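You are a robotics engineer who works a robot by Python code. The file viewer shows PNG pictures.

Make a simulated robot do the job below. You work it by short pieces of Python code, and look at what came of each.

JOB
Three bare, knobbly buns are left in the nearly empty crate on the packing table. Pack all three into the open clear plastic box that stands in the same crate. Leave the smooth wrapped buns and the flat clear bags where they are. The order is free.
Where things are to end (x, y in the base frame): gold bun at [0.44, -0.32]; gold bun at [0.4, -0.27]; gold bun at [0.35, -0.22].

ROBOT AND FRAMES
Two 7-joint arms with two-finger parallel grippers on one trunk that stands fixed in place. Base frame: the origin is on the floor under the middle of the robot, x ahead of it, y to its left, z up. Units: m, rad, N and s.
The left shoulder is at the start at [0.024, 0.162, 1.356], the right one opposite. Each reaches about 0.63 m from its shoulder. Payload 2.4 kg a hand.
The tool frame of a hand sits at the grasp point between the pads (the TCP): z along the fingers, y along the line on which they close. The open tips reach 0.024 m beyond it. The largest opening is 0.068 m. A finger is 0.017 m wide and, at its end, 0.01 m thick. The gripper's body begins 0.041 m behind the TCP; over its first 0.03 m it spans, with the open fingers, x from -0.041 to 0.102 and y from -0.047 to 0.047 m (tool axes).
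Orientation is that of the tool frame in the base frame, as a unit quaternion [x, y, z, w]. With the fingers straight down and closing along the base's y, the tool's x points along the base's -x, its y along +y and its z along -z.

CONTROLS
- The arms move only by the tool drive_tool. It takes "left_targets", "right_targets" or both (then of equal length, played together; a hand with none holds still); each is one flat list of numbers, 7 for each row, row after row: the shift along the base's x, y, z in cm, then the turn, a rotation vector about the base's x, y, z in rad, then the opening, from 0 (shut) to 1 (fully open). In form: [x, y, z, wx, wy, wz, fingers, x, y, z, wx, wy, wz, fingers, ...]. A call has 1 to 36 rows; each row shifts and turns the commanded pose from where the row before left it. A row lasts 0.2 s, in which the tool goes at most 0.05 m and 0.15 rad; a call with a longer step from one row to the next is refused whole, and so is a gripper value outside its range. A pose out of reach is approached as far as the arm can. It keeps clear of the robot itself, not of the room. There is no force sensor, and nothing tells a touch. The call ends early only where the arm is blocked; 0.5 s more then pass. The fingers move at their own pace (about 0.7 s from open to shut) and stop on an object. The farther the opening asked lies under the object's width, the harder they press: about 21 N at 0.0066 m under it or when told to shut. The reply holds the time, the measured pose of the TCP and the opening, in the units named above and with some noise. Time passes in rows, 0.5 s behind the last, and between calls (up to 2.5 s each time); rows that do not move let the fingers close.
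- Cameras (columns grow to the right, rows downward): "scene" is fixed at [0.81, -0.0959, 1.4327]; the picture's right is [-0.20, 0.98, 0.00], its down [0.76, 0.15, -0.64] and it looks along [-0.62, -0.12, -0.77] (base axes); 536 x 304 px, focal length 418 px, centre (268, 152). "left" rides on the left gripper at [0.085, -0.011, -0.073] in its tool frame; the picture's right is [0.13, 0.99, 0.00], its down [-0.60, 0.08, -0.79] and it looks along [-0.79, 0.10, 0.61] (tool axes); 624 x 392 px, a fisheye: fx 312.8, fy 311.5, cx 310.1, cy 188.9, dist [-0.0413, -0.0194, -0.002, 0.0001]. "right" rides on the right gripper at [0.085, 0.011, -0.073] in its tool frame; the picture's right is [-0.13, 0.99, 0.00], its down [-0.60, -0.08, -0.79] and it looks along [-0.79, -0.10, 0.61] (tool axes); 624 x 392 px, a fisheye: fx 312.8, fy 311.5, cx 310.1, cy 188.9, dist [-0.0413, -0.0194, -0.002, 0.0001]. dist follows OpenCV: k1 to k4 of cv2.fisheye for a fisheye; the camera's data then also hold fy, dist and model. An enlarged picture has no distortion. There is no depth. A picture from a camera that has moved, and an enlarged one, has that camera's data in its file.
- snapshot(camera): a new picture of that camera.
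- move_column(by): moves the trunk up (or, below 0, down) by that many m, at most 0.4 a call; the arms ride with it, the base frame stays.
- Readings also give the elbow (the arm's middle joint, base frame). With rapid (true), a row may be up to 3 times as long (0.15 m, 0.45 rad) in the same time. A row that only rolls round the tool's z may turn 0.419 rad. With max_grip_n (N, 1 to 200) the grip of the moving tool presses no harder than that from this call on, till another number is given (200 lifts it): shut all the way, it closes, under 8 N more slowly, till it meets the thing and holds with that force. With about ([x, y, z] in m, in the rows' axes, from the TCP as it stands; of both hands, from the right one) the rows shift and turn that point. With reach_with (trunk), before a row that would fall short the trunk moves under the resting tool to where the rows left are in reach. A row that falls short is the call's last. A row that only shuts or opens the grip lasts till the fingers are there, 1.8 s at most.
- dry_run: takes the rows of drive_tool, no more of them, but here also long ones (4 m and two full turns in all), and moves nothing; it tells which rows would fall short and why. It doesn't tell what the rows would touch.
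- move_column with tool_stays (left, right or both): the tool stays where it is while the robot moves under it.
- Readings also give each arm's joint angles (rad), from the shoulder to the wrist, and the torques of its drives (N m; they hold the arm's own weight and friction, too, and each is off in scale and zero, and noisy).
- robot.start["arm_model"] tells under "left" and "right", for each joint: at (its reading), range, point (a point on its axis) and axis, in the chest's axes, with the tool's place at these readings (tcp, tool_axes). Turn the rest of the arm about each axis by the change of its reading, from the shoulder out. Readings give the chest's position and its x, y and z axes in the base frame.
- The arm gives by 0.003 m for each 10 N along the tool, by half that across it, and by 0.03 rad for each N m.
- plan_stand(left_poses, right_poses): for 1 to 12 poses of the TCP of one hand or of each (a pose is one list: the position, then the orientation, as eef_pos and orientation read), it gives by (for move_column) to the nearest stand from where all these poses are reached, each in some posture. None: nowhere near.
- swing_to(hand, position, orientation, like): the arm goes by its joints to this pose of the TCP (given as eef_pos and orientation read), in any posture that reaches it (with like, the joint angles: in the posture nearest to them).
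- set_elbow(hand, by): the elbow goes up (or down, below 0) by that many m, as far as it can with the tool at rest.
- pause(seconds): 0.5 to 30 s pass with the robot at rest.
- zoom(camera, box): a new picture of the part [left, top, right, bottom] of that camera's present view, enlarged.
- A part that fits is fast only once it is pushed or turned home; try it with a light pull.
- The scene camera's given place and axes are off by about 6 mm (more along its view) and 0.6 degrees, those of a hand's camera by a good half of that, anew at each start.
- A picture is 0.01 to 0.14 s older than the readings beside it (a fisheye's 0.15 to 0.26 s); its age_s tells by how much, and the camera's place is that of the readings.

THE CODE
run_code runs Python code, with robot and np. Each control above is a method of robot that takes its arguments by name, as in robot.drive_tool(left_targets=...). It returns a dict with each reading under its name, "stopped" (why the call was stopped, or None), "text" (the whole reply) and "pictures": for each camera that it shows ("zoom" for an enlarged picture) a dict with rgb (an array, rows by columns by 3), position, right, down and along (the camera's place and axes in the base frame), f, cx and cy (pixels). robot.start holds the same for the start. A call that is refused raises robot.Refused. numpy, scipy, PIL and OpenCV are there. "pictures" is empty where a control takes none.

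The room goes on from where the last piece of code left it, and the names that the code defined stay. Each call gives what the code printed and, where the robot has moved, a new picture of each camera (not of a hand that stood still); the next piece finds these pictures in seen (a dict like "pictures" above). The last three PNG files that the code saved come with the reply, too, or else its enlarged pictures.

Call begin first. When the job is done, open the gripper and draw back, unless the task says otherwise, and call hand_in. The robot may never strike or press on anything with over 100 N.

Request:
begin()

```text
The code runs in /workdir/runs/start0.
t: 0.0
left_eef_pos: [0.2258, -0.0211, 1.026]
left_orientation: [0.0, 1.0, 0.001, -0.001]
left_finger_gap: 0.0678
left_joint angles: [0.188, -0.017, -0.812, 1.874, 0.124, -2.004, 0.859]
left_joint torques: [3.66, -2.75, 0.92, 3.27, 0.03, 0.05, -0.01]
left_elbow: [0.0831, 0.1376, 1.1222]
right_eef_pos: [0.2219, -0.2416, 0.9869]
right_orientation: [0.0, 1.0, -0.001, 0.0]
right_finger_gap: 0.0684
right_joint angles: [-0.201, 0.696, -0.169, 2.014, 0.618, -1.606, 0.401]
right_joint torques: [2.89, 4.22, 2.34, 2.64, -0.04, -0.06, 0.01]
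right_elbow: [0.0064, -0.3121, 1.169]
trunk travel left (down, up): [-0.568, 0.281]
chest position: [0.0071, -0.0012, 1.3565]
chest axes: [[0.9998, 0.0002, -0.0179], [-0.0002, 1.0, 0.0017], [0.0179, -0.0017, 0.9998]]
at 0 s; pictures: scene, right, left
```

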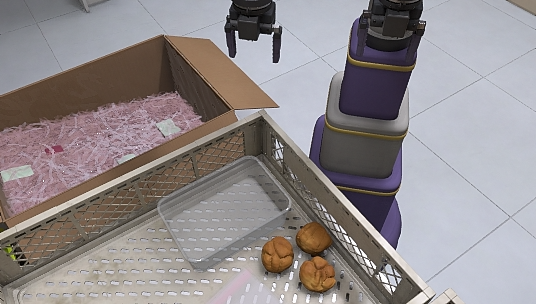

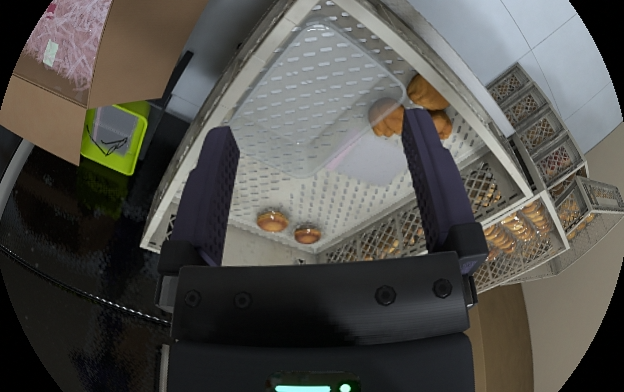

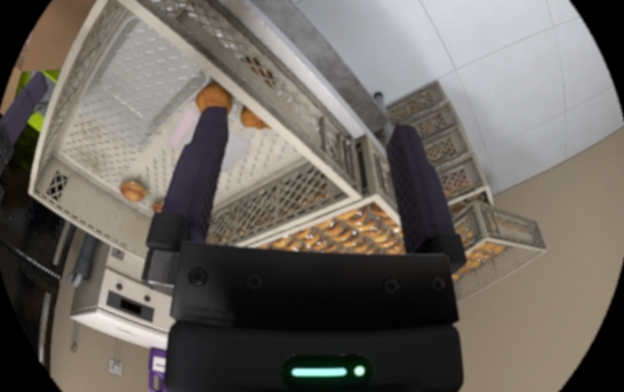

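```python
from PIL import Image
import cv2, json
print(robot.start.keys())
for k,v in robot.start['pictures'].items():
    print(k,{a:(b if a!='rgb' else b.shape) for a,b in v.items()})
print(robot.start['arm_model'])
z=robot.zoom(camera='scene',box=[130,110,400,304])
z2=robot.zoom(camera='scene',box=[240,200,360,304])
print({a:(b if a!='rgb' else b.shape) for a,b in z['pictures']['zoom'].items()})
```

```text
dict_keys(['stopped', 'text', 't', 'left_eef_pos', 'left_orientation', 'left_finger_gap', 'left_joint angles', 'left_joint torques', 'left_elbow', 'right_eef_pos', 'right_orientation', 'right_finger_gap', 'right_joint angles', 'right_joint torques', 'right_elbow', 'trunk travel left (down, up)', 'chest position', 'chest axes', 'pictures', 'arm_model'])
scene {'position': array([ 0.81  , -0.0959,  1.4327]), 'right': array([-0.1966,  0.9805,  0.    ]), 'down': array([ 0.7574,  0.1519, -0.6351]), 'along': array([-0.6227, -0.1249, -0.7724]), 'f': 417.6, 'cx': 268.0, 'cy': 152.0, 'age_s': 0.085, 'rgb': (304, 536, 3)}
right {'position': array([ 0.1368, -0.2306,  1.061 ]), 'right': array([ 0.1303,  0.9914, -0.0011]), 'down': array([ 0.6039, -0.0785,  0.7932]), 'along': array([ 0.7863, -0.104 , -0.609 ]), 'f': 312.8, 'cx': 310.1, 'cy': 188.9, 'fy': 311.5, 'dist': array([-0.0413, -0.0194, -0.002 ,  0.0001]), 'model': 'fisheye', 'age_s': 0.247, 'rgb': (392, 624, 3)}
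left {'position': array([ 0.1409, -0.0317,  1.0989]), 'right': array([-0.1291,  0.9916,  0.0018]), 'down': array([0.6056, 0.0774, 0.792 ]), 'along': array([ 0.7852,  0.1034, -0.6105]), 'f': 312.8, 'cx': 310.1, 'cy': 188.9, 'fy': 311.5, 'dist': array([-0.0413, -0.0194, -0.002 ,  0.0001]), 'model': 'fisheye', 'age_s': 0.176, 'rgb': (392, 624, 3)}
{'left': {'at': [0.18937, -0.01833, -0.81193, 1.87536, 0.12444, -2.00434, 0.85905], 'range': [[-1.15192, 2.96706], [-0.40143, 2.56563], [-2.56563, 2.56563], [0.03491, 2.51327], [-2.86234, 2.86234], [-2.00713, 2.00713], [-3.00197, 3.00197]], 'point': [[0.0168, 0.1034, 0.0001], [0.0168, 0.1646, 0.0], [0.0305, 0.1631, -0.0704], [0.08, 0.1408, -0.231], [0.1314, 0.0861, -0.2238], [0.2192, -0.0169, -0.1588], [0.2202, -0.017, -0.2137]], 'axis': [[0.0, -1.0, 0.0017], [0.9817, 0.0003, 0.1905], [-0.1905, 0.02, 0.9815], [-0.7148, -0.6881, -0.1247], [-0.5848, 0.6859, -0.433], [-0.7569, -0.6535, -0.0129], [-0.0191, 0.0024, 0.9998]], 'slides': [False, False, False, False, False, False, False], 'tcp': [0.2224, -0.0172, -0.3247], 'tool_axes': [[-0.9998, -0.0003, -0.0191], [-0.0003, 1.0, -0.0024], [0.0191, -0.0024, -0.9998]]}, 'right': {'at': [-0.20054, 0.69586, -0.16947, 2.01394, 0.6182, -1.60535, 0.40212], 'range': [[-1.15192, 2.96706], [-0.40143, 2.56563], [-2.56563, 2.56563], [0.03491, 2.51327], [-2.86234, 2.86234], [-2.00713, 2.00713], [-3.00197, 3.00197]], 'point': [[0.0168, -0.0988, 0.0004], [0.0168, -0.1599, 0.0006], [0.0059, -0.206, -0.0534], [0.0054, -0.3102, -0.1871], [0.0774, -0.2962, -0.2046], [0.2153, -0.2374, -0.1969], [0.2164, -0.2376, -0.2519]], 'axis': [[0.0, -1.0, 0.0017], [-0.9804, 0.0004, 0.1968], [-0.1511, -0.6423, -0.7514], [0.2896, -0.7555, 0.5876], [0.9186, 0.3918, 0.051], [0.3918, -0.92, 0.0108], [0.0194, -0.0035, -0.9998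]], 'slides': [False, False, False, False, False, False, False], 'tcp': [0.2185, -0.238, -0.3629], 'tool_axes': [[-0.9998, -0.0007, -0.0194], [-0.0006, 1.0, -0.0035], [0.0194, -0.0035, -0.9998]]}}
{'position': array([ 0.81  , -0.0959,  1.4327]), 'right': array([-0.1966,  0.9805,  0.    ]), 'down': array([ 0.7574,  0.1519, -0.6351]), 'along': array([-0.6227, -0.1249, -0.7724]), 'f': 654.4, 'cx': 272.7, 'cy': 65.8, 'age_s': 0.085, 'rgb': (304, 536, 3)}
at 0 s; pictures: 002_zoom.png, 003_zoom.png
```

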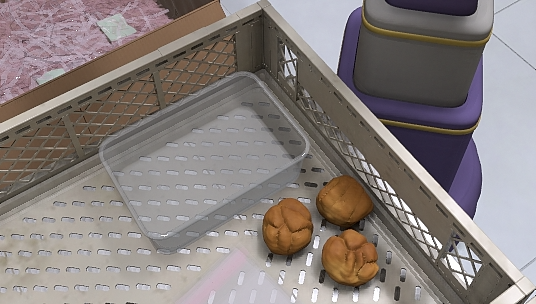

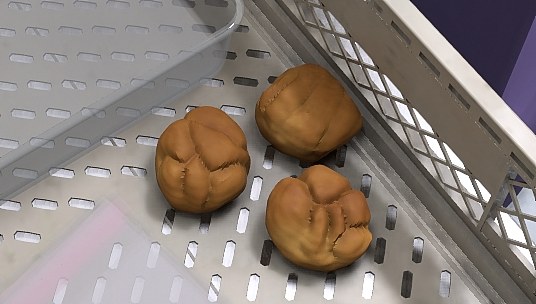

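```python
from scipy.spatial.transform import Rotation as R
def ray(p,u,v):
    if p.get('model')=='fisheye':
        K=np.array([[p['f'],0,p['cx']],[0,p['fy'],p['cy']],[0,0,1.]])
        xd=(u-p['cx'])/p['f']; yd=(v-p['cy'])/p['fy']
        td=np.hypot(xd,yd); k=p['dist']; th=td
        for i in range(30):
            f=th*(1+k[0]*th**2+k[1]*th**4+k[2]*th**6+k[3]*th**8)-td
            df=1+3*k[0]*th**2+5*k[1]*th**4+7*k[2]*th**6+9*k[3]*th**8
            th-=f/df
        s=np.sin(th)/max(td,1e-9)
        d=xd*s*np.array(p['right'])+yd*s*np.array(p['down'])+np.cos(th)*np.array(p['along'])
    else:
        d=(u-p['cx'])/p['f']*np.array(p['right'])+(v-p['cy'])/p.get('fy',p['f'])*np.array(p['down'])+np.array(p['along'])
    return np.array(p['position']),d/np.linalg.norm(d)
def proj(p,X):
    X=np.array(X)-p['position']
    x,y,z=X@p['right'],X@p['down'],X@p['along']
    if p.get('model')=='fisheye':
        r=np.hypot(x,y); th=np.arctan2(r,z); k=p['dist']
        td=th*(1+k[0]*th**2+k[1]*th**4+k[2]*th**6+k[3]*th**8)
        return np.array([p['cx']+p['f']*td*x/r,p['cy']+p['fy']*td*y/r])
    return np.array([p['cx']+p['f']*x/z,p['cy']+p.get('fy',p['f'])*y/z])
def tri(*rs):
    A=np.zeros((3,3));b=np.zeros(3)
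    for o,d in rs:
        M=np.eye(3)-np.outer(d,d);A+=M;b+=M@o
    X=np.linalg.solve(A,b)
    return X.round(4),[round(float(np.linalg.norm(np.cross(X-o,d))),4) for o,d in rs]
def atz(p,u,v,z):
    o,d=ray(p,u,v); return (o+d*(z-o[2])/d[2]).round(4)
def save(p,name,s=2,box=None):
    im=Image.fromarray(p['rgb'].astype(np.uint8))
    if box: im=im.crop(box)
    im.resize((im.width*s,im.height*s),Image.LANCZOS).save(name)
P0=robot.start['pictures']
zs1=z['pictures']['zoom']; zs2=z2['pictures']['zoom']
zr=robot.zoom(camera='right',box=[210,0,470,200])['pictures']['zoom']
zl=robot.zoom(camera='left',box=[60,0,320,200])['pictures']['zoom']
for q in (zr,zl): print({a:(b if a!='rgb' else b.shape) for a,b in q.items()})
save(zr,'a.png');save(zl,'b.png');save(zs1,'c.png')
```

```text
{'position': array([ 0.1368, -0.2306,  1.061 ]), 'right': array([ 0.1303,  0.9914, -0.0011]), 'down': array([ 0.6039, -0.0785,  0.7932]), 'along': array([ 0.7863, -0.104 , -0.609 ]), 'f': 571.2, 'cx': 226.0, 'cy': 536.5, 'age_s': 0.247, 'rgb': (624, 624, 3)}
{'position': array([ 0.1409, -0.0317,  1.0989]), 'right': array([-0.1291,  0.9916,  0.0018]), 'down': array([0.6056, 0.0774, 0.792 ]), 'along': array([ 0.7852,  0.1034, -0.6105]), 'f': 398.5, 'cx': 609.1, 'cy': 533.1, 'age_s': 0.176, 'rgb': (624, 624, 3)}
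at 0 s; pictures: a.png, b.png, c.png
```

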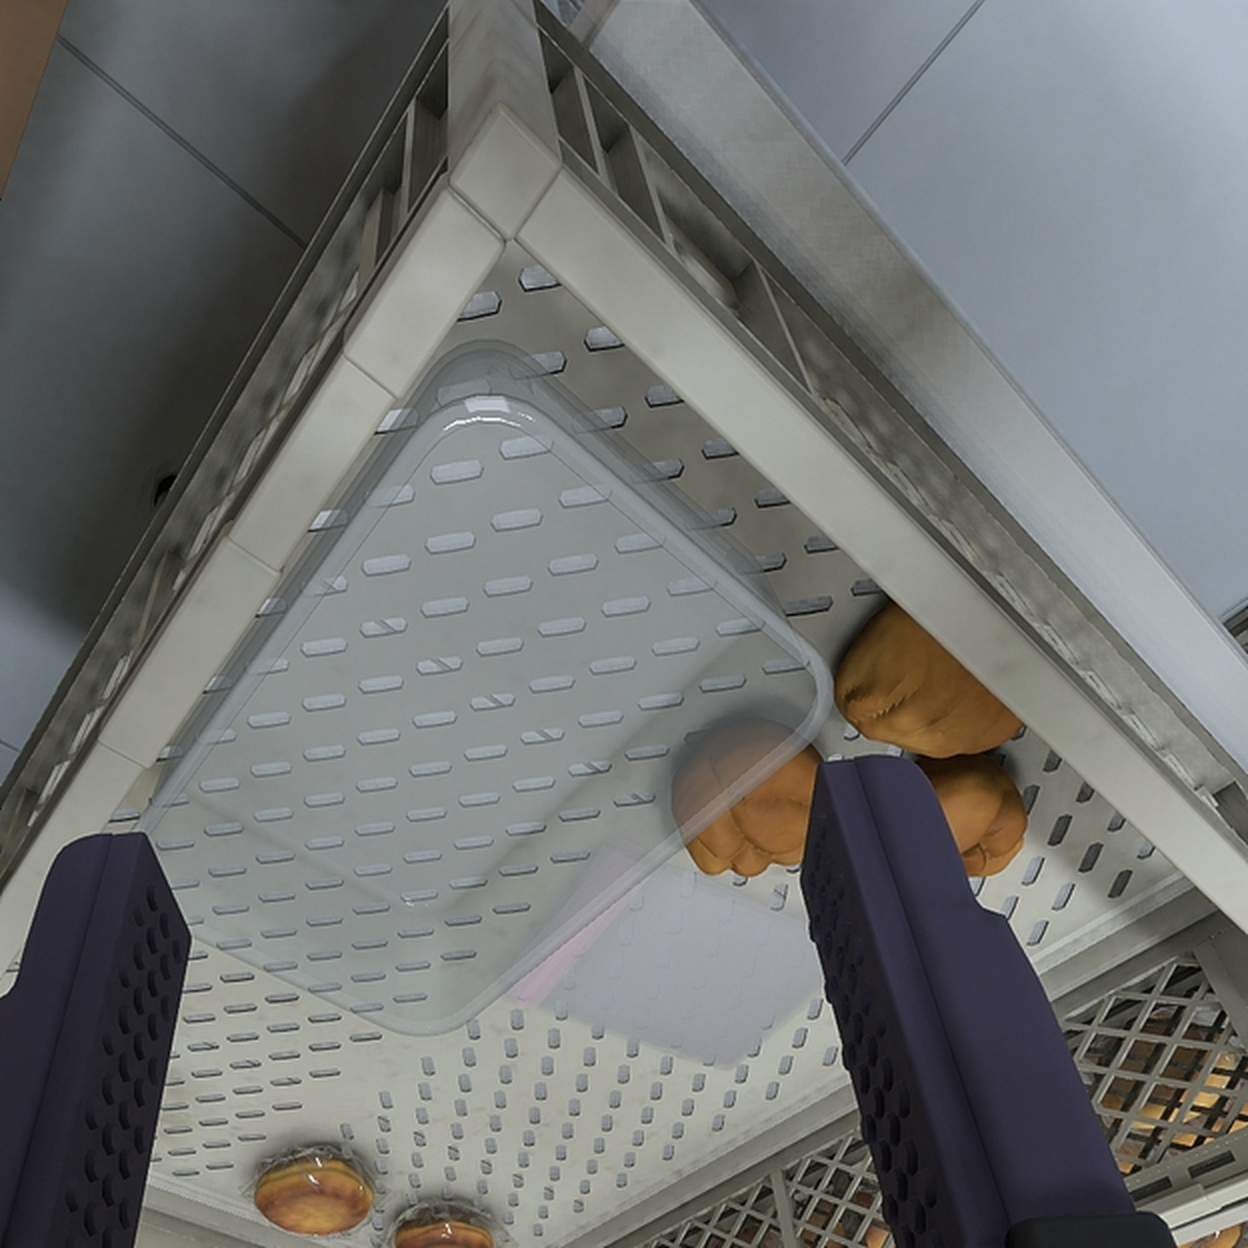

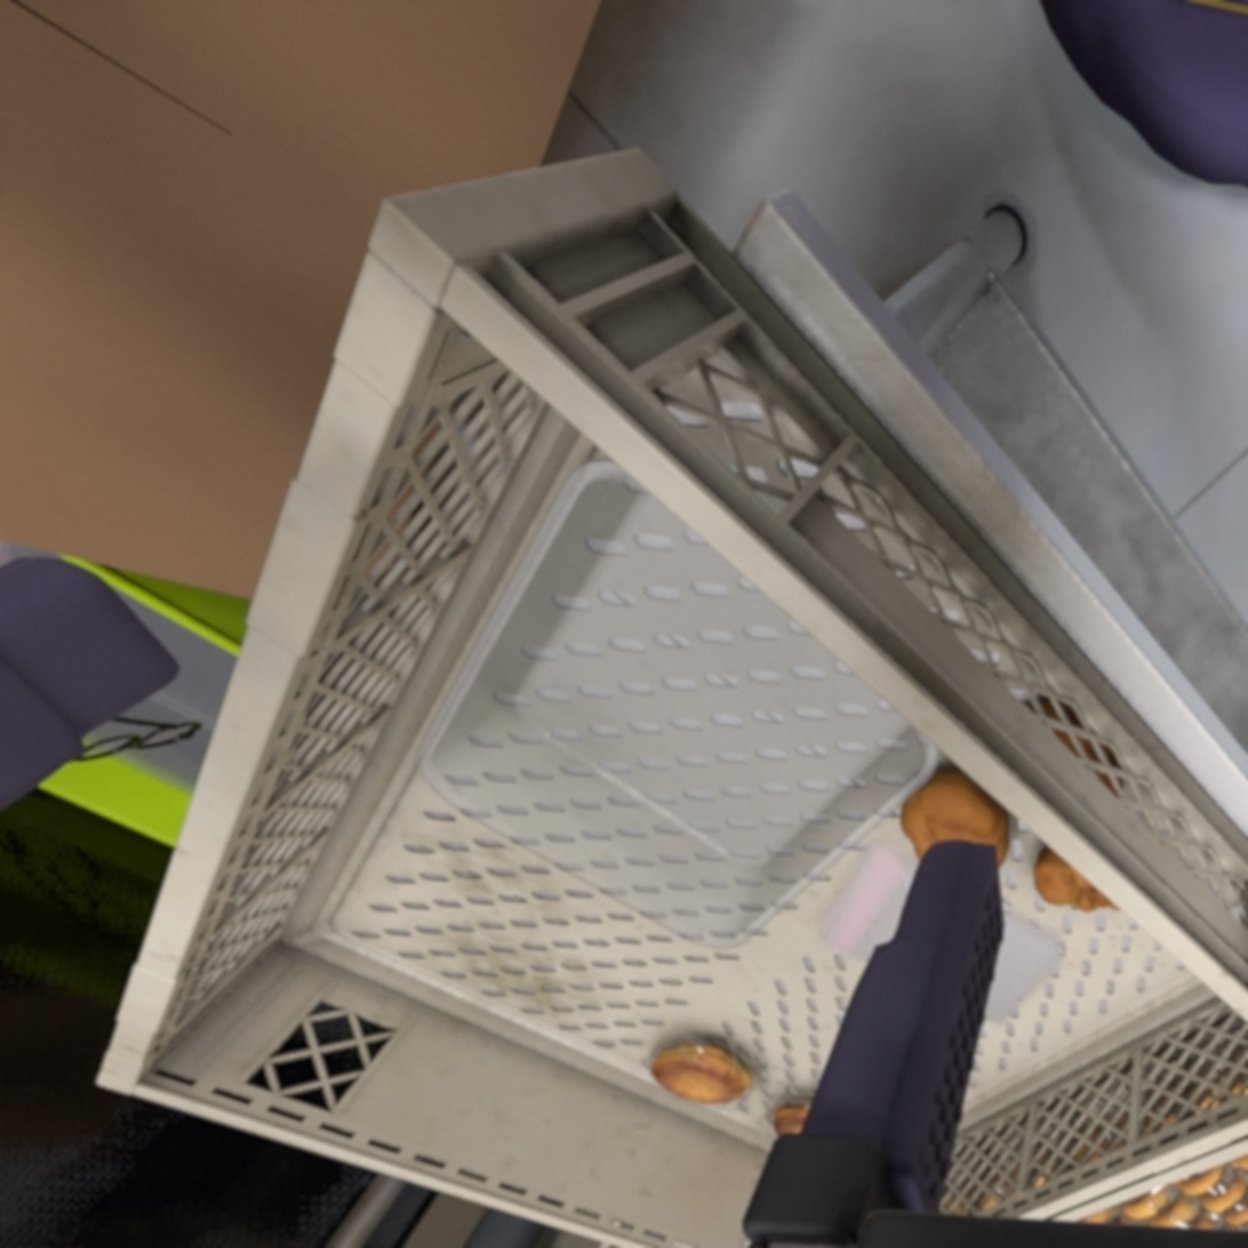

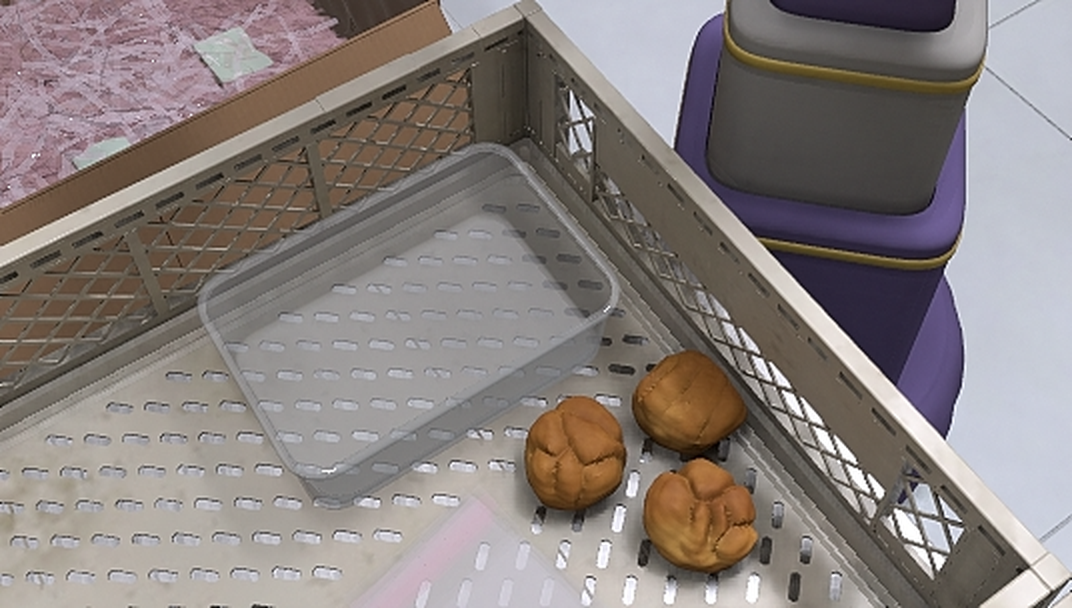

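```python
def r2(p,u,v,s=2): return ray(p,(u+.5)/s-.5,(v+.5)/s-.5)
print('inner corner',tri(r2(zs1,527,19),r2(zr,510,240),r2(zl,440,308)))
print('A',tri(r2(zs1,576,452),r2(zr,752,797),r2(zl,955,820)))
print('B',tri(r2(zs1,690,402),r2(zr,935,675)))
print('C',tri(r2(zs1,700,515),r2(zr,965,815)))
print('box1',tri(r2(zs1,492,145),r2(zr,487,405),r2(zl,600,468)))
print('box2',tri(r2(zs1,615,297),r2(zr,826,695),r2(zl,932,750)))
print('box3',tri(r2(zs1,318,473),r2(zr,432,1030),r2(zl,720,943)))
print('box4',tri(r2(zs1,203,300),r2(zl,425,765)))
print('bag corner',tri(r2(zs1,472,495),r2(zr,607,843),r2(zl,880,843)))
```

```text
inner corner (array([ 0.2122, -0.2299,  0.808 ]), [0.0016, 0.0003, 0.0015])
A (array([ 0.4524, -0.1497,  0.6845]), [0.0015, 0.0015, 0.0028])
B (array([ 0.4054, -0.0844,  0.6836]), [0.0005, 0.0005])
C (array([ 0.4764, -0.0639,  0.6834]), [0.0049, 0.0049])
box1 (array([ 0.2683, -0.242 ,  0.7413]), [0.0021, 0.0032, 0.0038])
box2 (array([ 0.3708, -0.1405,  0.7378]), [0.0009, 0.0015, 0.0019])
box3 (array([ 0.5196, -0.2889,  0.7387]), [0.0035, 0.0016, 0.002])
box4 (array([ 0.4178, -0.3973,  0.7298]), [0.0031, 0.0031])
bag corner (array([ 0.4863, -0.2072,  0.668 ]), [0.0001, 0.0008, 0.0008])
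at 0 s; pictures: none, as the robot has not moved
```

```python
def Rt(psi,tilt=0,roll=0):
    # psi: heading of tool x (deg); tilt about tool y (deg); roll about tool x
    c,s=np.cos(np.radians(psi)),np.sin(np.radians(psi))
    M=np.array([[c,s,0],[s,-c,0],[0,0,-1.]]).T
    return R.from_matrix(M)*R.from_euler('y',tilt,degrees=True)*R.from_euler('x',roll,degrees=True)
def pose(p,Rr): return list(map(float,p))+list(map(float,Rr.as_quat()))
for psi in (180,225,270,315,135,90):
    ps=[pose(p,Rt(psi)) for p in ([0.452,-0.15,0.685],[0.405,-0.084,0.685],[0.476,-0.064,0.685],[0.44,-0.32,0.70],[0.35,-0.22,0.70],[0.45,-0.15,0.87],[0.44,-0.32,0.87])]
    for h in ('right','left'):
        try:
            r=robot.plan_stand(**{h+'_poses':ps}); print(psi,h,r['text'][:200])
        except Exception as e: print(psi,h,e)
zz=robot.zoom(camera='scene',box=[200,0,440,100])['pictures']['zoom']; save(zz,'a.png')
```

```text
180 right by: -0.5
180 left by: None
225 right by: -0.5
225 left by: None
270 right by: -0.5
270 left by: None
315 right by: -0.5
315 left by: None
135 right by: -0.5
135 left by: None
90 right by: -0.5
90 left by: None
at 0 s; pictures: scene, a.png
```

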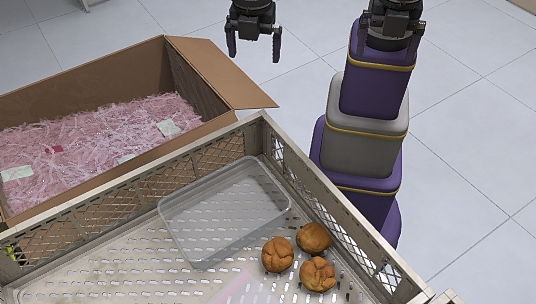

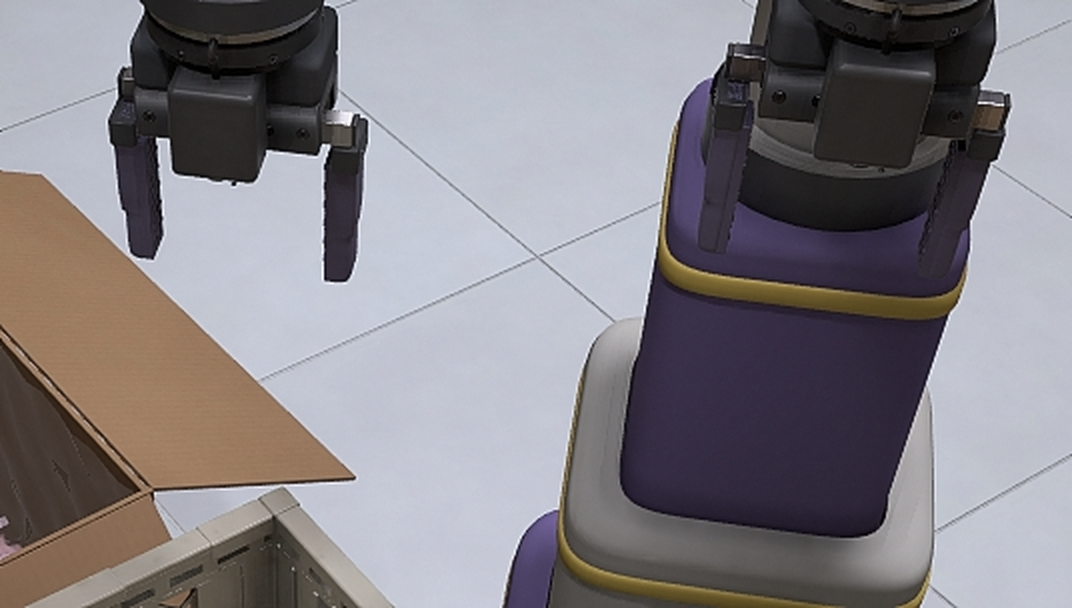

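```python
S=P0['scene'];Rr=P0['right'];L=P0['left']
print('flap far',tri(ray(S,211,39),ray(Rr,161,98)))
print('flap hinge far',tri(ray(S,164,35),ray(Rr,88,108)))
for zz_ in (0.5,0.6,0.7): print(zz_,atz(S,277,107,zz_),atz(S,234,110,zz_))
print('crate rim pts',atz(S,434,294,0.808),atz(S,0,236,0.808),atz(S,264,109,0.808))
AM=robot.start['arm_model']
def fk(h,q,chest_p,chest_ax):
    m=AM[h]; pts=[np.array(p) for p in m['point']]; ax=[np.array(a)/np.linalg.norm(a) for a in m['axis']]
    Rc=np.eye(3);t=np.zeros(3);out=[]
    for i in range(7):
        out.append(Rc@pts[i]+t)
        Ri=R.from_rotvec(ax[i]*(q[i]-m['at'][i])).as_matrix()
        t=t+Rc@(pts[i]-Ri@pts[i]); Rc=Rc@Ri
    out.append(Rc@np.array(m['tcp'])+t)
    C=np.array(chest_ax).T
    return np.array([C@p+chest_p for p in out]),C@Rc@np.array(m['tool_axes']).T
s=robot.start
print(fk('right',s['right_joint angles'],np.array(s['chest position']),s['chest axes']))
print(robot.dry_run(left_targets=[0,30,5,0,0,0,1])['text'])
print(robot.dry_run(right_targets=[15,10,5,0,0,0,1]))
```

```text
flap far (array([ 0.1966, -0.3149,  0.9647]), [0.0133, 0.0133])
flap hinge far (array([ 0.2006, -0.3986,  0.9492]), [0.0272, 0.0272])
0.5 [-0.1288 -0.2551  0.5   ] [-0.0889 -0.3855  0.5   ]
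0.6 [-0.0281 -0.238   0.6   ] [ 0.0075 -0.3545  0.6   ]
0.7 [ 0.0725 -0.2209  0.7   ] [ 0.1038 -0.3234  0.7   ]
crate rim pts [0.5298 0.1042 0.808 ] [ 0.5711 -0.5981  0.808 ] [ 0.1925 -0.2284  0.808 ]
(array([[ 0.02392356, -0.09999732,  1.35643124],
       [ 0.0239394 , -0.16109766,  1.35652733],
       [ 0.01206081, -0.20711577,  1.30266662],
       [ 0.00913378, -0.31111631,  1.16884791],
       [ 0.08080523, -0.29709644,  1.15007554],
       [ 0.21882122, -0.23832056,  1.15537838],
       [ 0.21890169, -0.23846179,  1.10036937],
       [ 0.21894413, -0.23874324,  0.98935341]]), array([[-9.99946832e-01, -1.68785378e-03,  8.66918144e-04],
       [-1.69174106e-03,  1.00000347e+00, -2.43162550e-03],
       [-8.64832306e-04, -2.42389206e-03, -9.99952655e-01]]))
every row is in reach
{'stopped': None, 'text': 'every row is in reach', 'every row is in reach': '', 'pictures': {}}
at 0 s; pictures: scene
```

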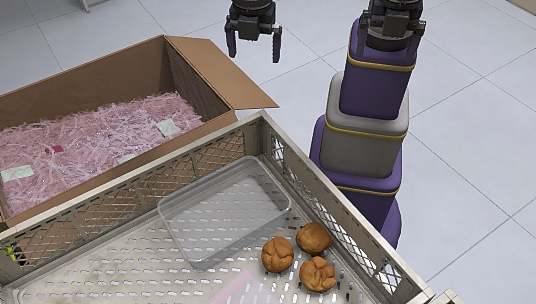

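```python
ST={'r':robot.start}
def upd(r):
    if 'right_eef_pos' in r or 'left_eef_pos' in r:
        d=dict(ST['r']); d.update(r); ST['r']=d
    return r
def cur(h): return np.array(ST['r'][h+'_eef_pos']),R.from_quat(ST['r'][h+'_orientation'])
GR={'left':1.0,'right':1.0}
def rows_to(h,p,Rr=None,g=None,step=0.03,astep=0.12,frm=None,nmin=1):
    p0,R0=frm if frm else cur(h)
    if Rr is None: Rr=R0
    if g is None: g=GR[h]
    d=np.array(p)-p0; w=(Rr*R0.inv()).as_rotvec()
    n=max(nmin,int(np.ceil(max(np.linalg.norm(d)/step,np.linalg.norm(w)/astep))))
    return [list(d*100/n)+list(w/n)+[g] for i in range(n)]
def flat(rows): return [float(x) for r in rows for x in r]
def show(h):
    r=ST['r'];p,Rr=cur(h);M=Rr.as_matrix()
    print(h,'pos',p,'x',M[:,0].round(2),'z',M[:,2].round(2),'gap',r[h+'_finger_gap'],'elbow',r[h+'_elbow'],'\n  q',r[h+'_joint angles'],'\n  tau',r[h+'_joint torques'],'chest',r['chest position'])
def go(h,p,Rr=None,g=None,step=0.03,astep=0.12,dry=True,**kw):
    rows=rows_to(h,p,Rr,g,step,astep)
    if g is not None: GR[h]=g
    if dry and len(rows)<=36:
        t=robot.dry_run(**{h+'_targets':flat(rows)})['text']
        if 'every row is in reach' not in t:
            print('DRY:',t); return None
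    for i in range(0,len(rows),36):
        r=upd(robot.drive_tool(**{h+'_targets':flat(rows[i:i+36])},**kw))
        if r['stopped']: print('STOPPED',r['stopped']); break
    show(h); return r
r=go('left',[0.25,0.25,1.10],Rt(110))
if r: print(r['text'])
```

```text
left pos [0.2509 0.2516 1.0997] x [-0.34  0.94 -0.  ] z [-0. -0. -1.] gap 0.0678 elbow [0.0769, 0.3897, 1.2966] 
  q [0.496, 1.325, -0.773, 2.194, 1.234, -1.475, -0.435] 
  tau [4.13, 4.67, 3.84, 1.27, -0.07, -0.06, -0.02] chest [0.0071, 0.0005, 1.3558]
t: 2.9
left_eef_pos: [0.2509, 0.2516, 1.0997]
left_orientation: [0.573, 0.82, -0.003, 0.0]
left_finger_gap: 0.0678
left_joint angles: [0.496, 1.325, -0.773, 2.194, 1.234, -1.475, -0.435]
left_joint torques: [4.13, 4.67, 3.84, 1.27, -0.07, -0.06, -0.02]
left_elbow: [0.0769, 0.3897, 1.2966]
right_eef_pos: [0.222, -0.2408, 0.9862]
right_orientation: [0.0, 1.0, -0.001, -0.001]
right_finger_gap: 0.0684
right_joint angles: [-0.201, 0.698, -0.166, 2.014, 0.623, -1.606, 0.4]
right_joint torques: [2.36, 4.0, 2.59, 2.89, -0.08, -0.02, 0.03]
right_elbow: [0.0077, -0.3138, 1.1683]
left joints allow a turn about the tool's z of: [2.443, -3.491]
trunk travel left (down, up): [-0.568, 0.281]
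chest position: [0.0071, 0.0005, 1.3558]
chest axes: [[0.9998, 0.0, -0.0182], [0.0, 1.0, -0.0002], [0.0182, 0.0002, 0.9998]]
at 3 s; pictures: scene, left
```

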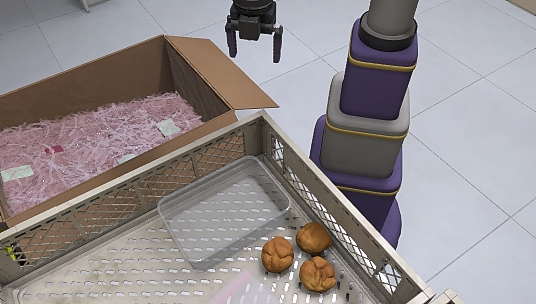

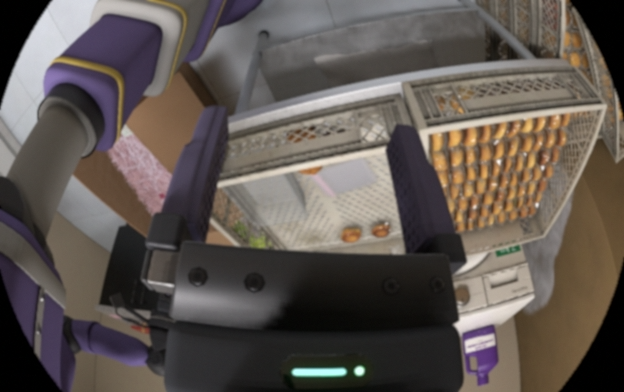

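```python
zl2=robot.zoom(camera='left',box=[60,20,280,240])['pictures']['zoom']; save(zl2,'a.png')
```

```text
at 3 s; pictures: a.png
```

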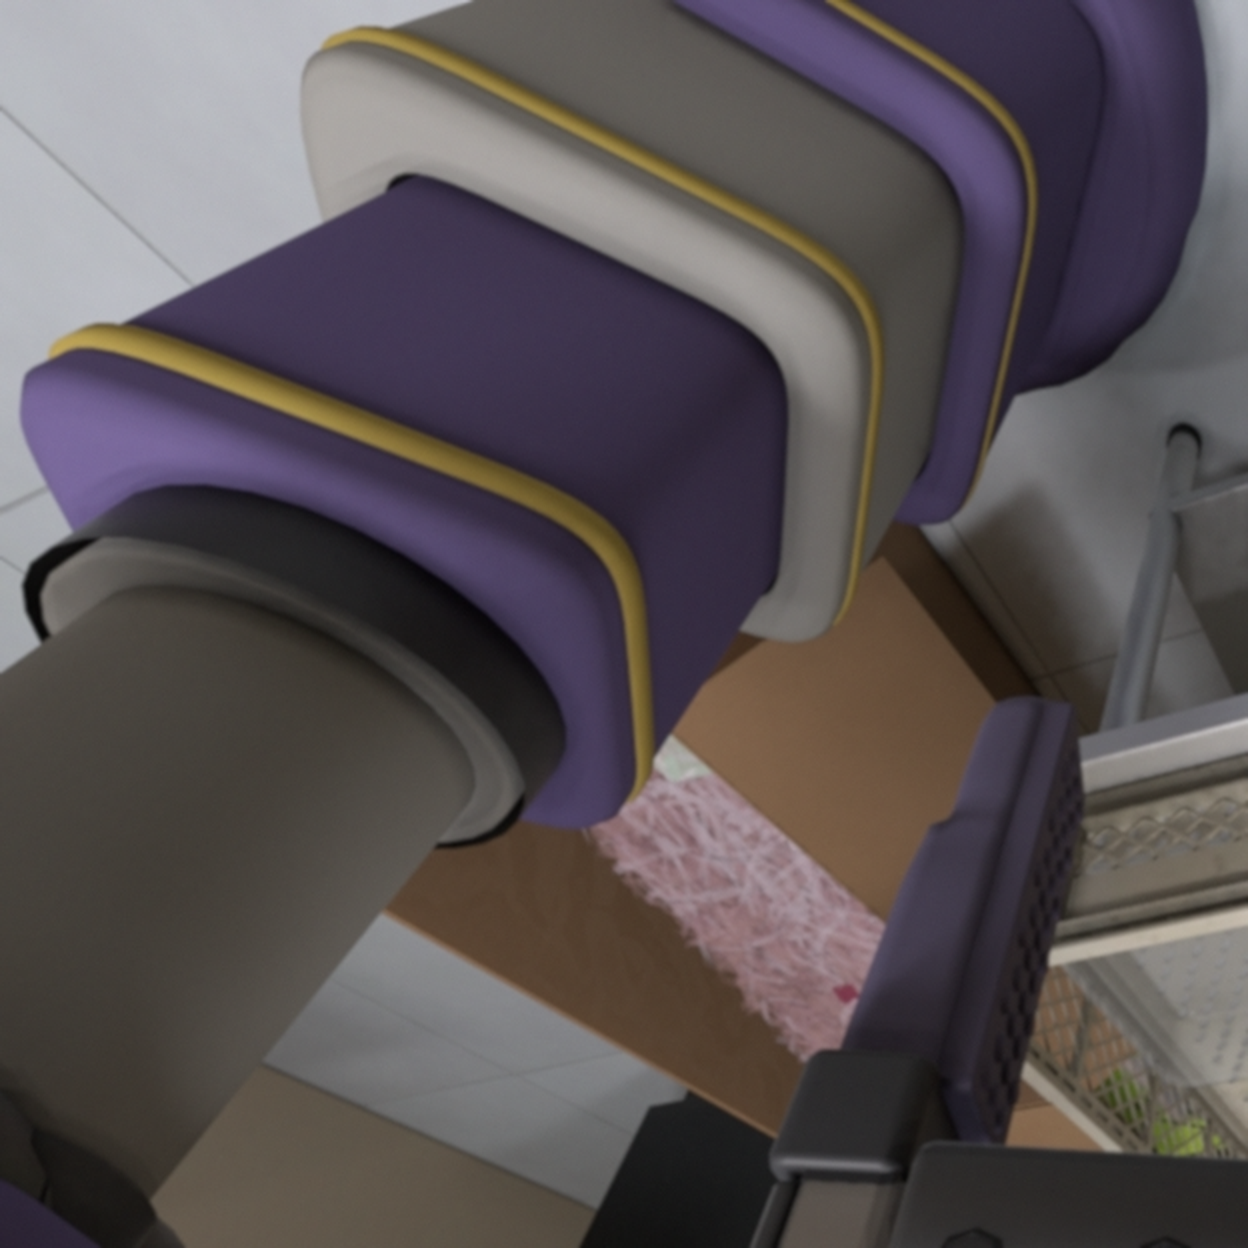

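```python
print('red',tri(ray(S,56,149),r2(zl2,846,993)))
# hinge line of near flap: intersect scene corner ray with plane from left view
o,d1=r2(zl2,680,738);_,d2=r2(zl2,880,915); n=np.cross(d1,d2)
o2,d=ray(S,234,110); print('corner',o2+d*((o-o2)@n)/(d@n))
for psi in (180,):
  for tl in (0,10,20,30):
    ps=[pose(p,Rt(psi,-tl)) for p in ([0.452,-0.15,0.685],[0.405,-0.084,0.685],[0.476,-0.064,0.685],[0.44,-0.32,0.70],[0.35,-0.22,0.70])]
    print(tl,Rt(psi,-tl).as_matrix()[:,2].round(2),[robot.plan_stand(right_poses=[p])['text'] for p in ps])
```

```text
red (array([ 0.097 , -0.9375,  0.3975]), [0.0007, 0.0007])
corner [-0.05351534 -0.37410823  0.53674107]
0 [ 0.  0. -1.] ['by: -0.5', 'by: -0.4', 'by: -0.5', 'by: -0.5', 'by: -0.3']
10 [ 0.17 -0.   -0.98] ['by: -0.4', 'by: -0.4', 'by: -0.5', 'by: -0.5', 'by: -0.3']
20 [ 0.34 -0.   -0.94] ['by: -0.4', 'by: -0.3', 'by: -0.5', 'by: -0.4', 'by: -0.3']
30 [ 0.5  -0.   -0.87] ['by: -0.4', 'by: -0.3', 'by: -0.4', 'by: -0.4', 'by: -0.3']
at 3 s; pictures: scene
```

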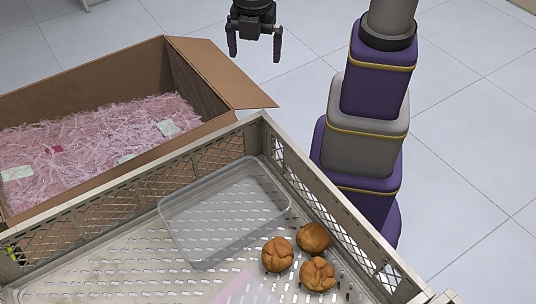

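```python
r=go('right',[0.36,-0.19,1.0],Rt(180))
r=upd(robot.move_column(by=-0.12)); show('right'); show('left'); print(r['stopped'],r['chest axes'])
```

```text
right pos [ 0.3589 -0.1894  1.0018] x [-1.  0.  0.] z [-0. -0. -1.] gap 0.0684 elbow [0.1408, -0.249, 1.1657] 
  q [0.452, 0.415, -0.417, 1.442, 0.536, -1.698, 0.323] 
  tau [6.69, 2.64, 2.29, 2.99, -0.01, -0.02, 0.03] chest [0.0076, -0.0, 1.3549]
right pos [ 0.3576 -0.1901  0.883 ] x [-1.  0.  0.] z [-0. -0. -1.] gap 0.0684 elbow [0.138, -0.2463, 1.0381] 
  q [0.442, 0.398, -0.374, 1.485, 0.499, -1.724, 0.309] 
  tau [7.33, 1.49, 1.83, 2.66, -0.08, 0.01, -0.01] chest [0.0143, 0.0003, 1.2354]
left pos [0.2491 0.2511 0.9804] x [-0.35  0.94 -0.  ] z [-0. -0. -1.] gap 0.0678 elbow [0.0773, 0.3907, 1.1754] 
  q [0.41, 1.339, -0.668, 2.238, 1.22, -1.478, -0.421] 
  tau [3.16, 4.8, 3.62, 0.84, -0.12, 0.08, -0.05] chest [0.0143, 0.0003, 1.2354]
None [[0.9988, 0.0, -0.0485], [0.0, 1.0, -0.0007], [0.0485, 0.0007, 0.9988]]
at 7 s; pictures: scene, right, left
```

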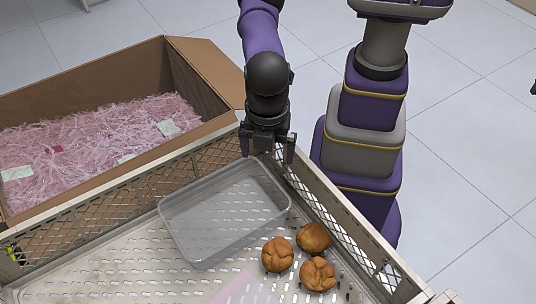

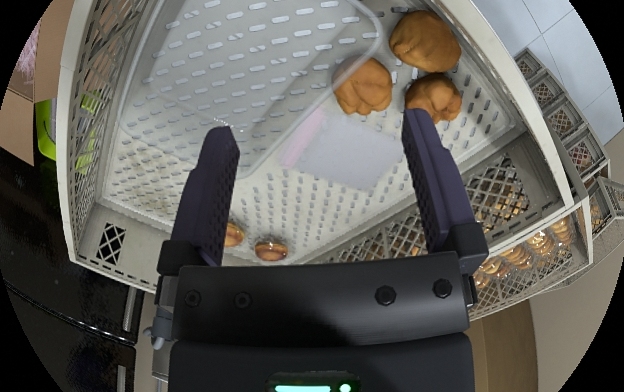

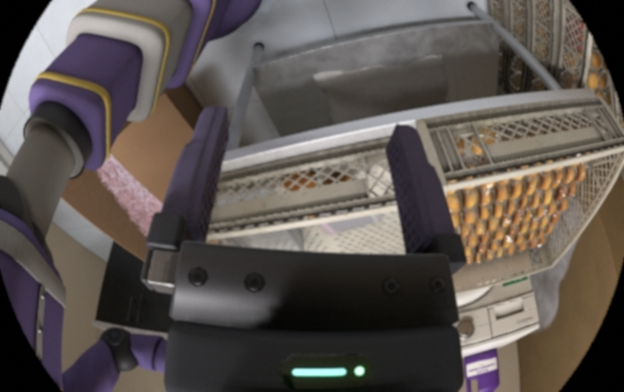

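```python
V=[]
def zoomr(box,name='a.png',cam='right',s=2):
    q=robot.zoom(camera=cam,box=box)['pictures']['zoom']; V.append(q); save(q,name,s); return q
v0=zoomr([325,0,475,150])
v1=zoomr([255,210,345,300],'b.png','scene',3)
```

```text
at 7 s; pictures: a.png, b.png
```

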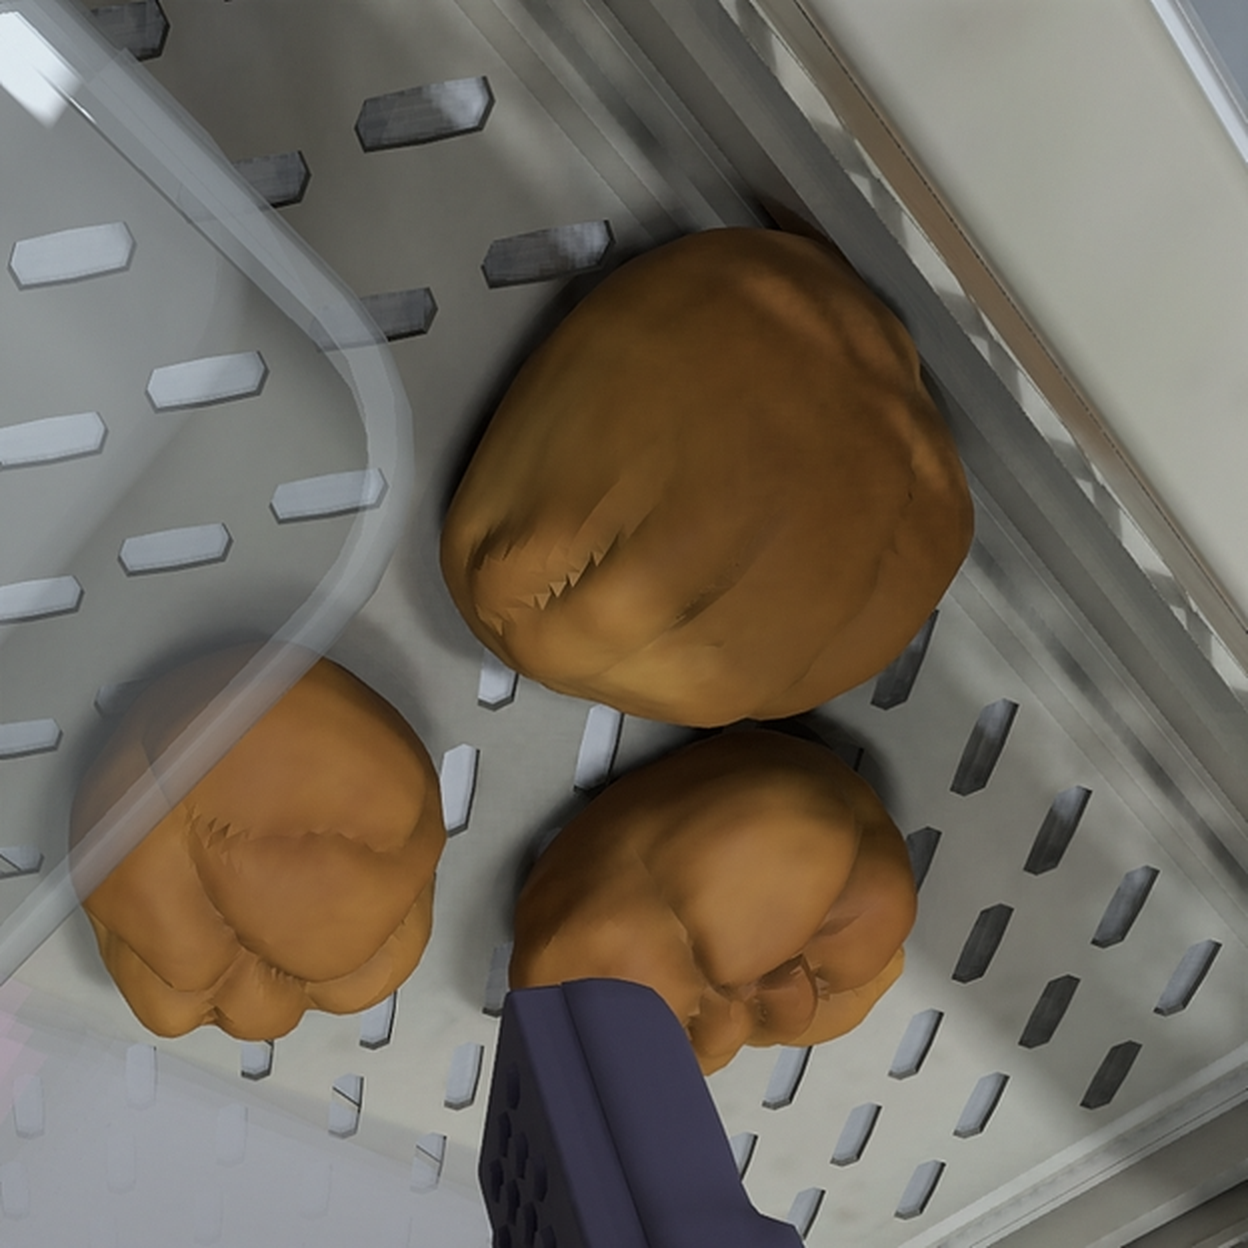

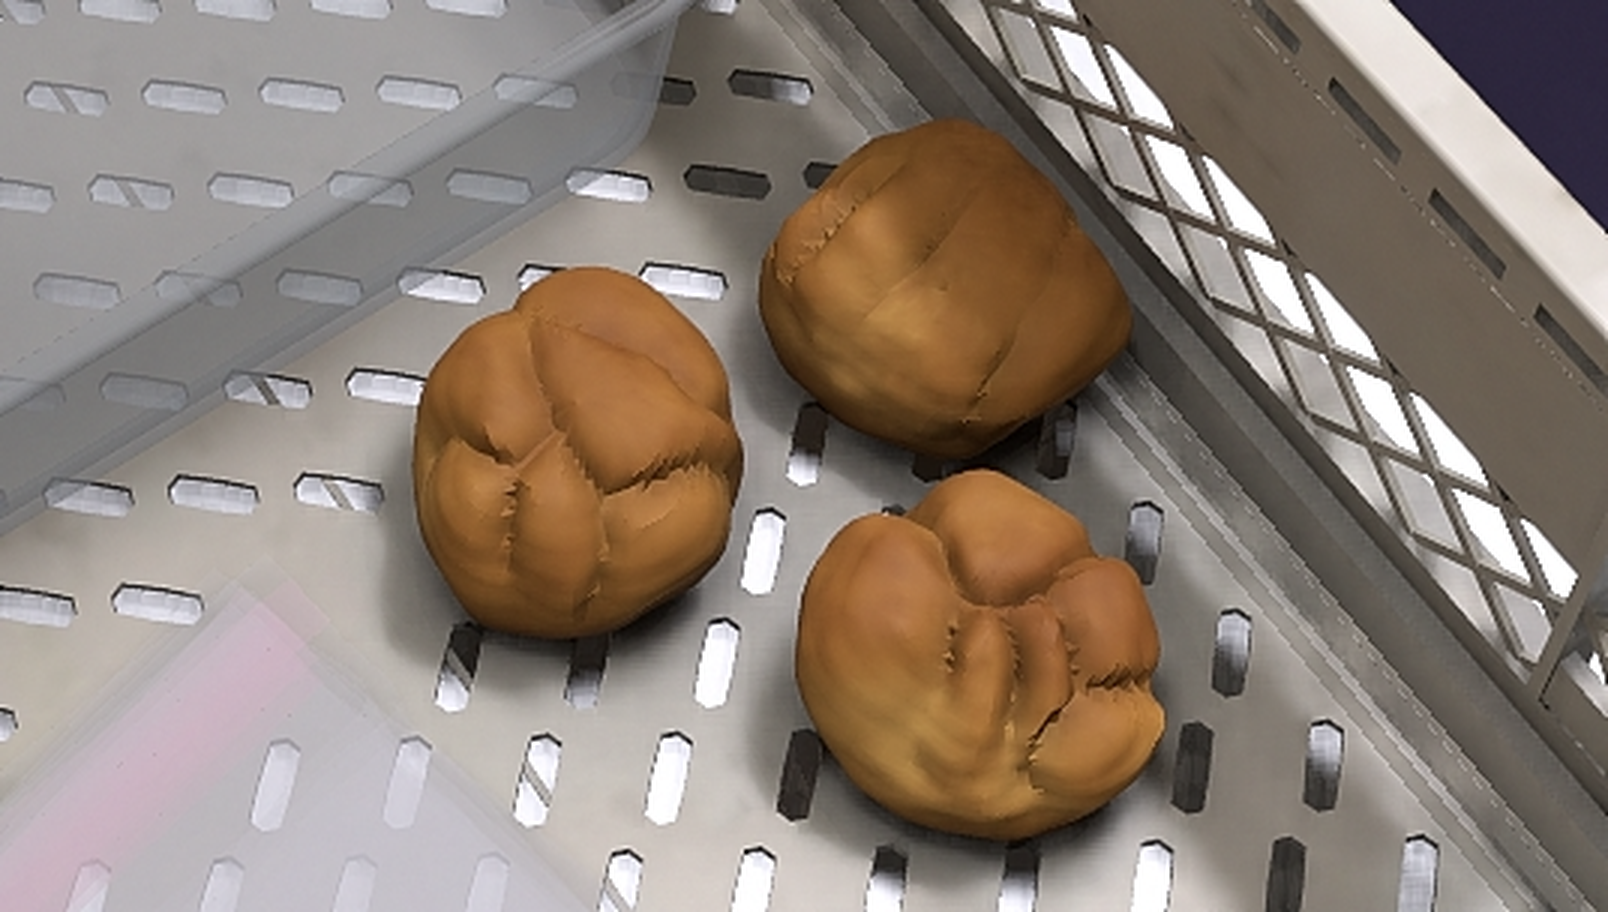

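```python
r=upd(robot.move_column(by=-0.16,tool_stays='right')); show('right'); show('left'); print(r['stopped'],r['chest axes'])
r=go('right',[0.42,-0.12,0.87],Rt(225))
```

```text
right pos [ 0.358  -0.1905  0.8831] x [-1.  0.  0.] z [-0. -0. -1.] gap 0.0684 elbow [0.1961, -0.3201, 0.9622] 
  q [0.932, 0.782, -0.651, 1.922, 1.154, -2.016, 0.796] 
  tau [7.05, 2.18, 3.5, 1.21, -0.12, 0.03, -0.02] chest [0.0353, 0.0005, 1.0759]
left pos [0.2502 0.2499 0.8208] x [-0.35  0.94 -0.  ] z [-0. -0. -1.] gap 0.0678 elbow [0.0843, 0.3975, 1.0295] 
  q [0.38, 1.419, -0.609, 2.321, 1.223, -1.419, -0.377] 
  tau [2.78, 5.16, 3.43, 0.83, -0.1, 0.11, -0.04] chest [0.0353, 0.0005, 1.0759]
None [[0.9921, -0.0001, -0.1257], [0.0, 1.0, -0.0005], [0.1257, 0.0004, 0.9921]]
right pos [ 0.4218 -0.1187  0.8674] x [-0.7  -0.71 -0.  ] z [-0.    0.01 -1.  ] gap 0.0684 elbow [0.2555, -0.2668, 0.9987] 
  q [1.285, 0.546, -1.1, 1.506, 1.203, -1.775, 0.047] 
  tau [9.51, 1.3, 3.91, 1.64, -0.1, 0.0, 0.06] chest [0.034, 0.0012, 1.0747]
at 12 s; pictures: scene, right, left
```

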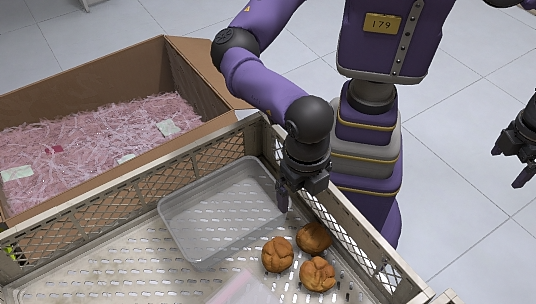

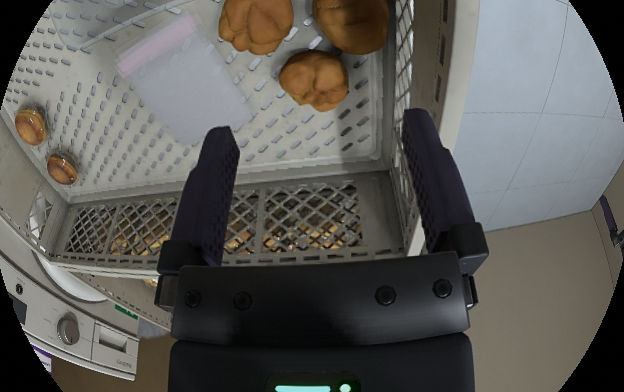

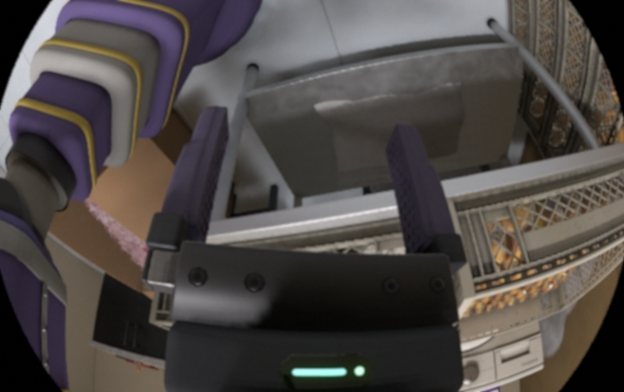

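```python
BC={'A':np.array([0.452,-0.150,0.684]),'B':np.array([0.405,-0.084,0.684]),'C':np.array([0.476,-0.064,0.684])}
def autozoom(pts,name,cam='right',m=45,s=1):
    p=robot.snapshot(camera=cam)['pictures'][cam]
    uv=np.array([proj(p,x) for x in pts]); lo=uv.min(0)-m; hi=uv.max(0)+m
    H,W=p['rgb'].shape[:2]
    box=[int(max(0,lo[0])),int(max(0,lo[1])),int(min(W,hi[0])),int(min(H,hi[1]))]
    return zoomr(box,name,cam,s)
go('right',[0.385,-0.155,0.87],Rt(225)); v2=autozoom(list(BC.values()),'a.png')
go('right',[0.43,-0.175,0.87],Rt(270)); v3=autozoom(list(BC.values()),'b.png')
go('right',[0.465,-0.145,0.87],Rt(315,0)); v4=autozoom(list(BC.values()),'c.png')
```

```text
right pos [ 0.3843 -0.1562  0.8709] x [-0.71 -0.7  -0.  ] z [ 0.  0. -1.] gap 0.0684 elbow [0.2239, -0.3088, 0.9941] 
  q [1.203, 0.757, -1.047, 1.773, 1.255, -1.792, 0.108] 
  tau [8.68, 1.24, 3.92, 1.49, 0.02, -0.14, 0.07] chest [0.0338, 0.0008, 1.0747]
right pos [ 0.429  -0.1727  0.8704] x [ 0. -1.  0.] z [-0. -0. -1.] gap 0.0684 elbow [0.2407, -0.295, 1.0103] 
  q [1.316, 0.679, -1.124, 1.464, 1.251, -1.737, -0.88] 
  tau [8.84, 1.59, 3.78, 1.4, -0.16, 0.02, 0.06] chest [0.0339, 0.0007, 1.0747]
right pos [ 0.4652 -0.1465  0.8703] x [ 0.71 -0.71  0.  ] z [ 0.  0. -1.] gap 0.0684 elbow [0.2678, -0.2545, 1.0205] 
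  q [1.41, 0.496, -1.196, 1.176, 1.248, -1.679, -1.74] 
  tau [10.44, 0.88, 3.68, 1.22, -0.07, -0.06, 0.02] chest [0.0341, 0.0009, 1.0747]
at 17 s; pictures: scene, right, a.png, b.png, c.png
```

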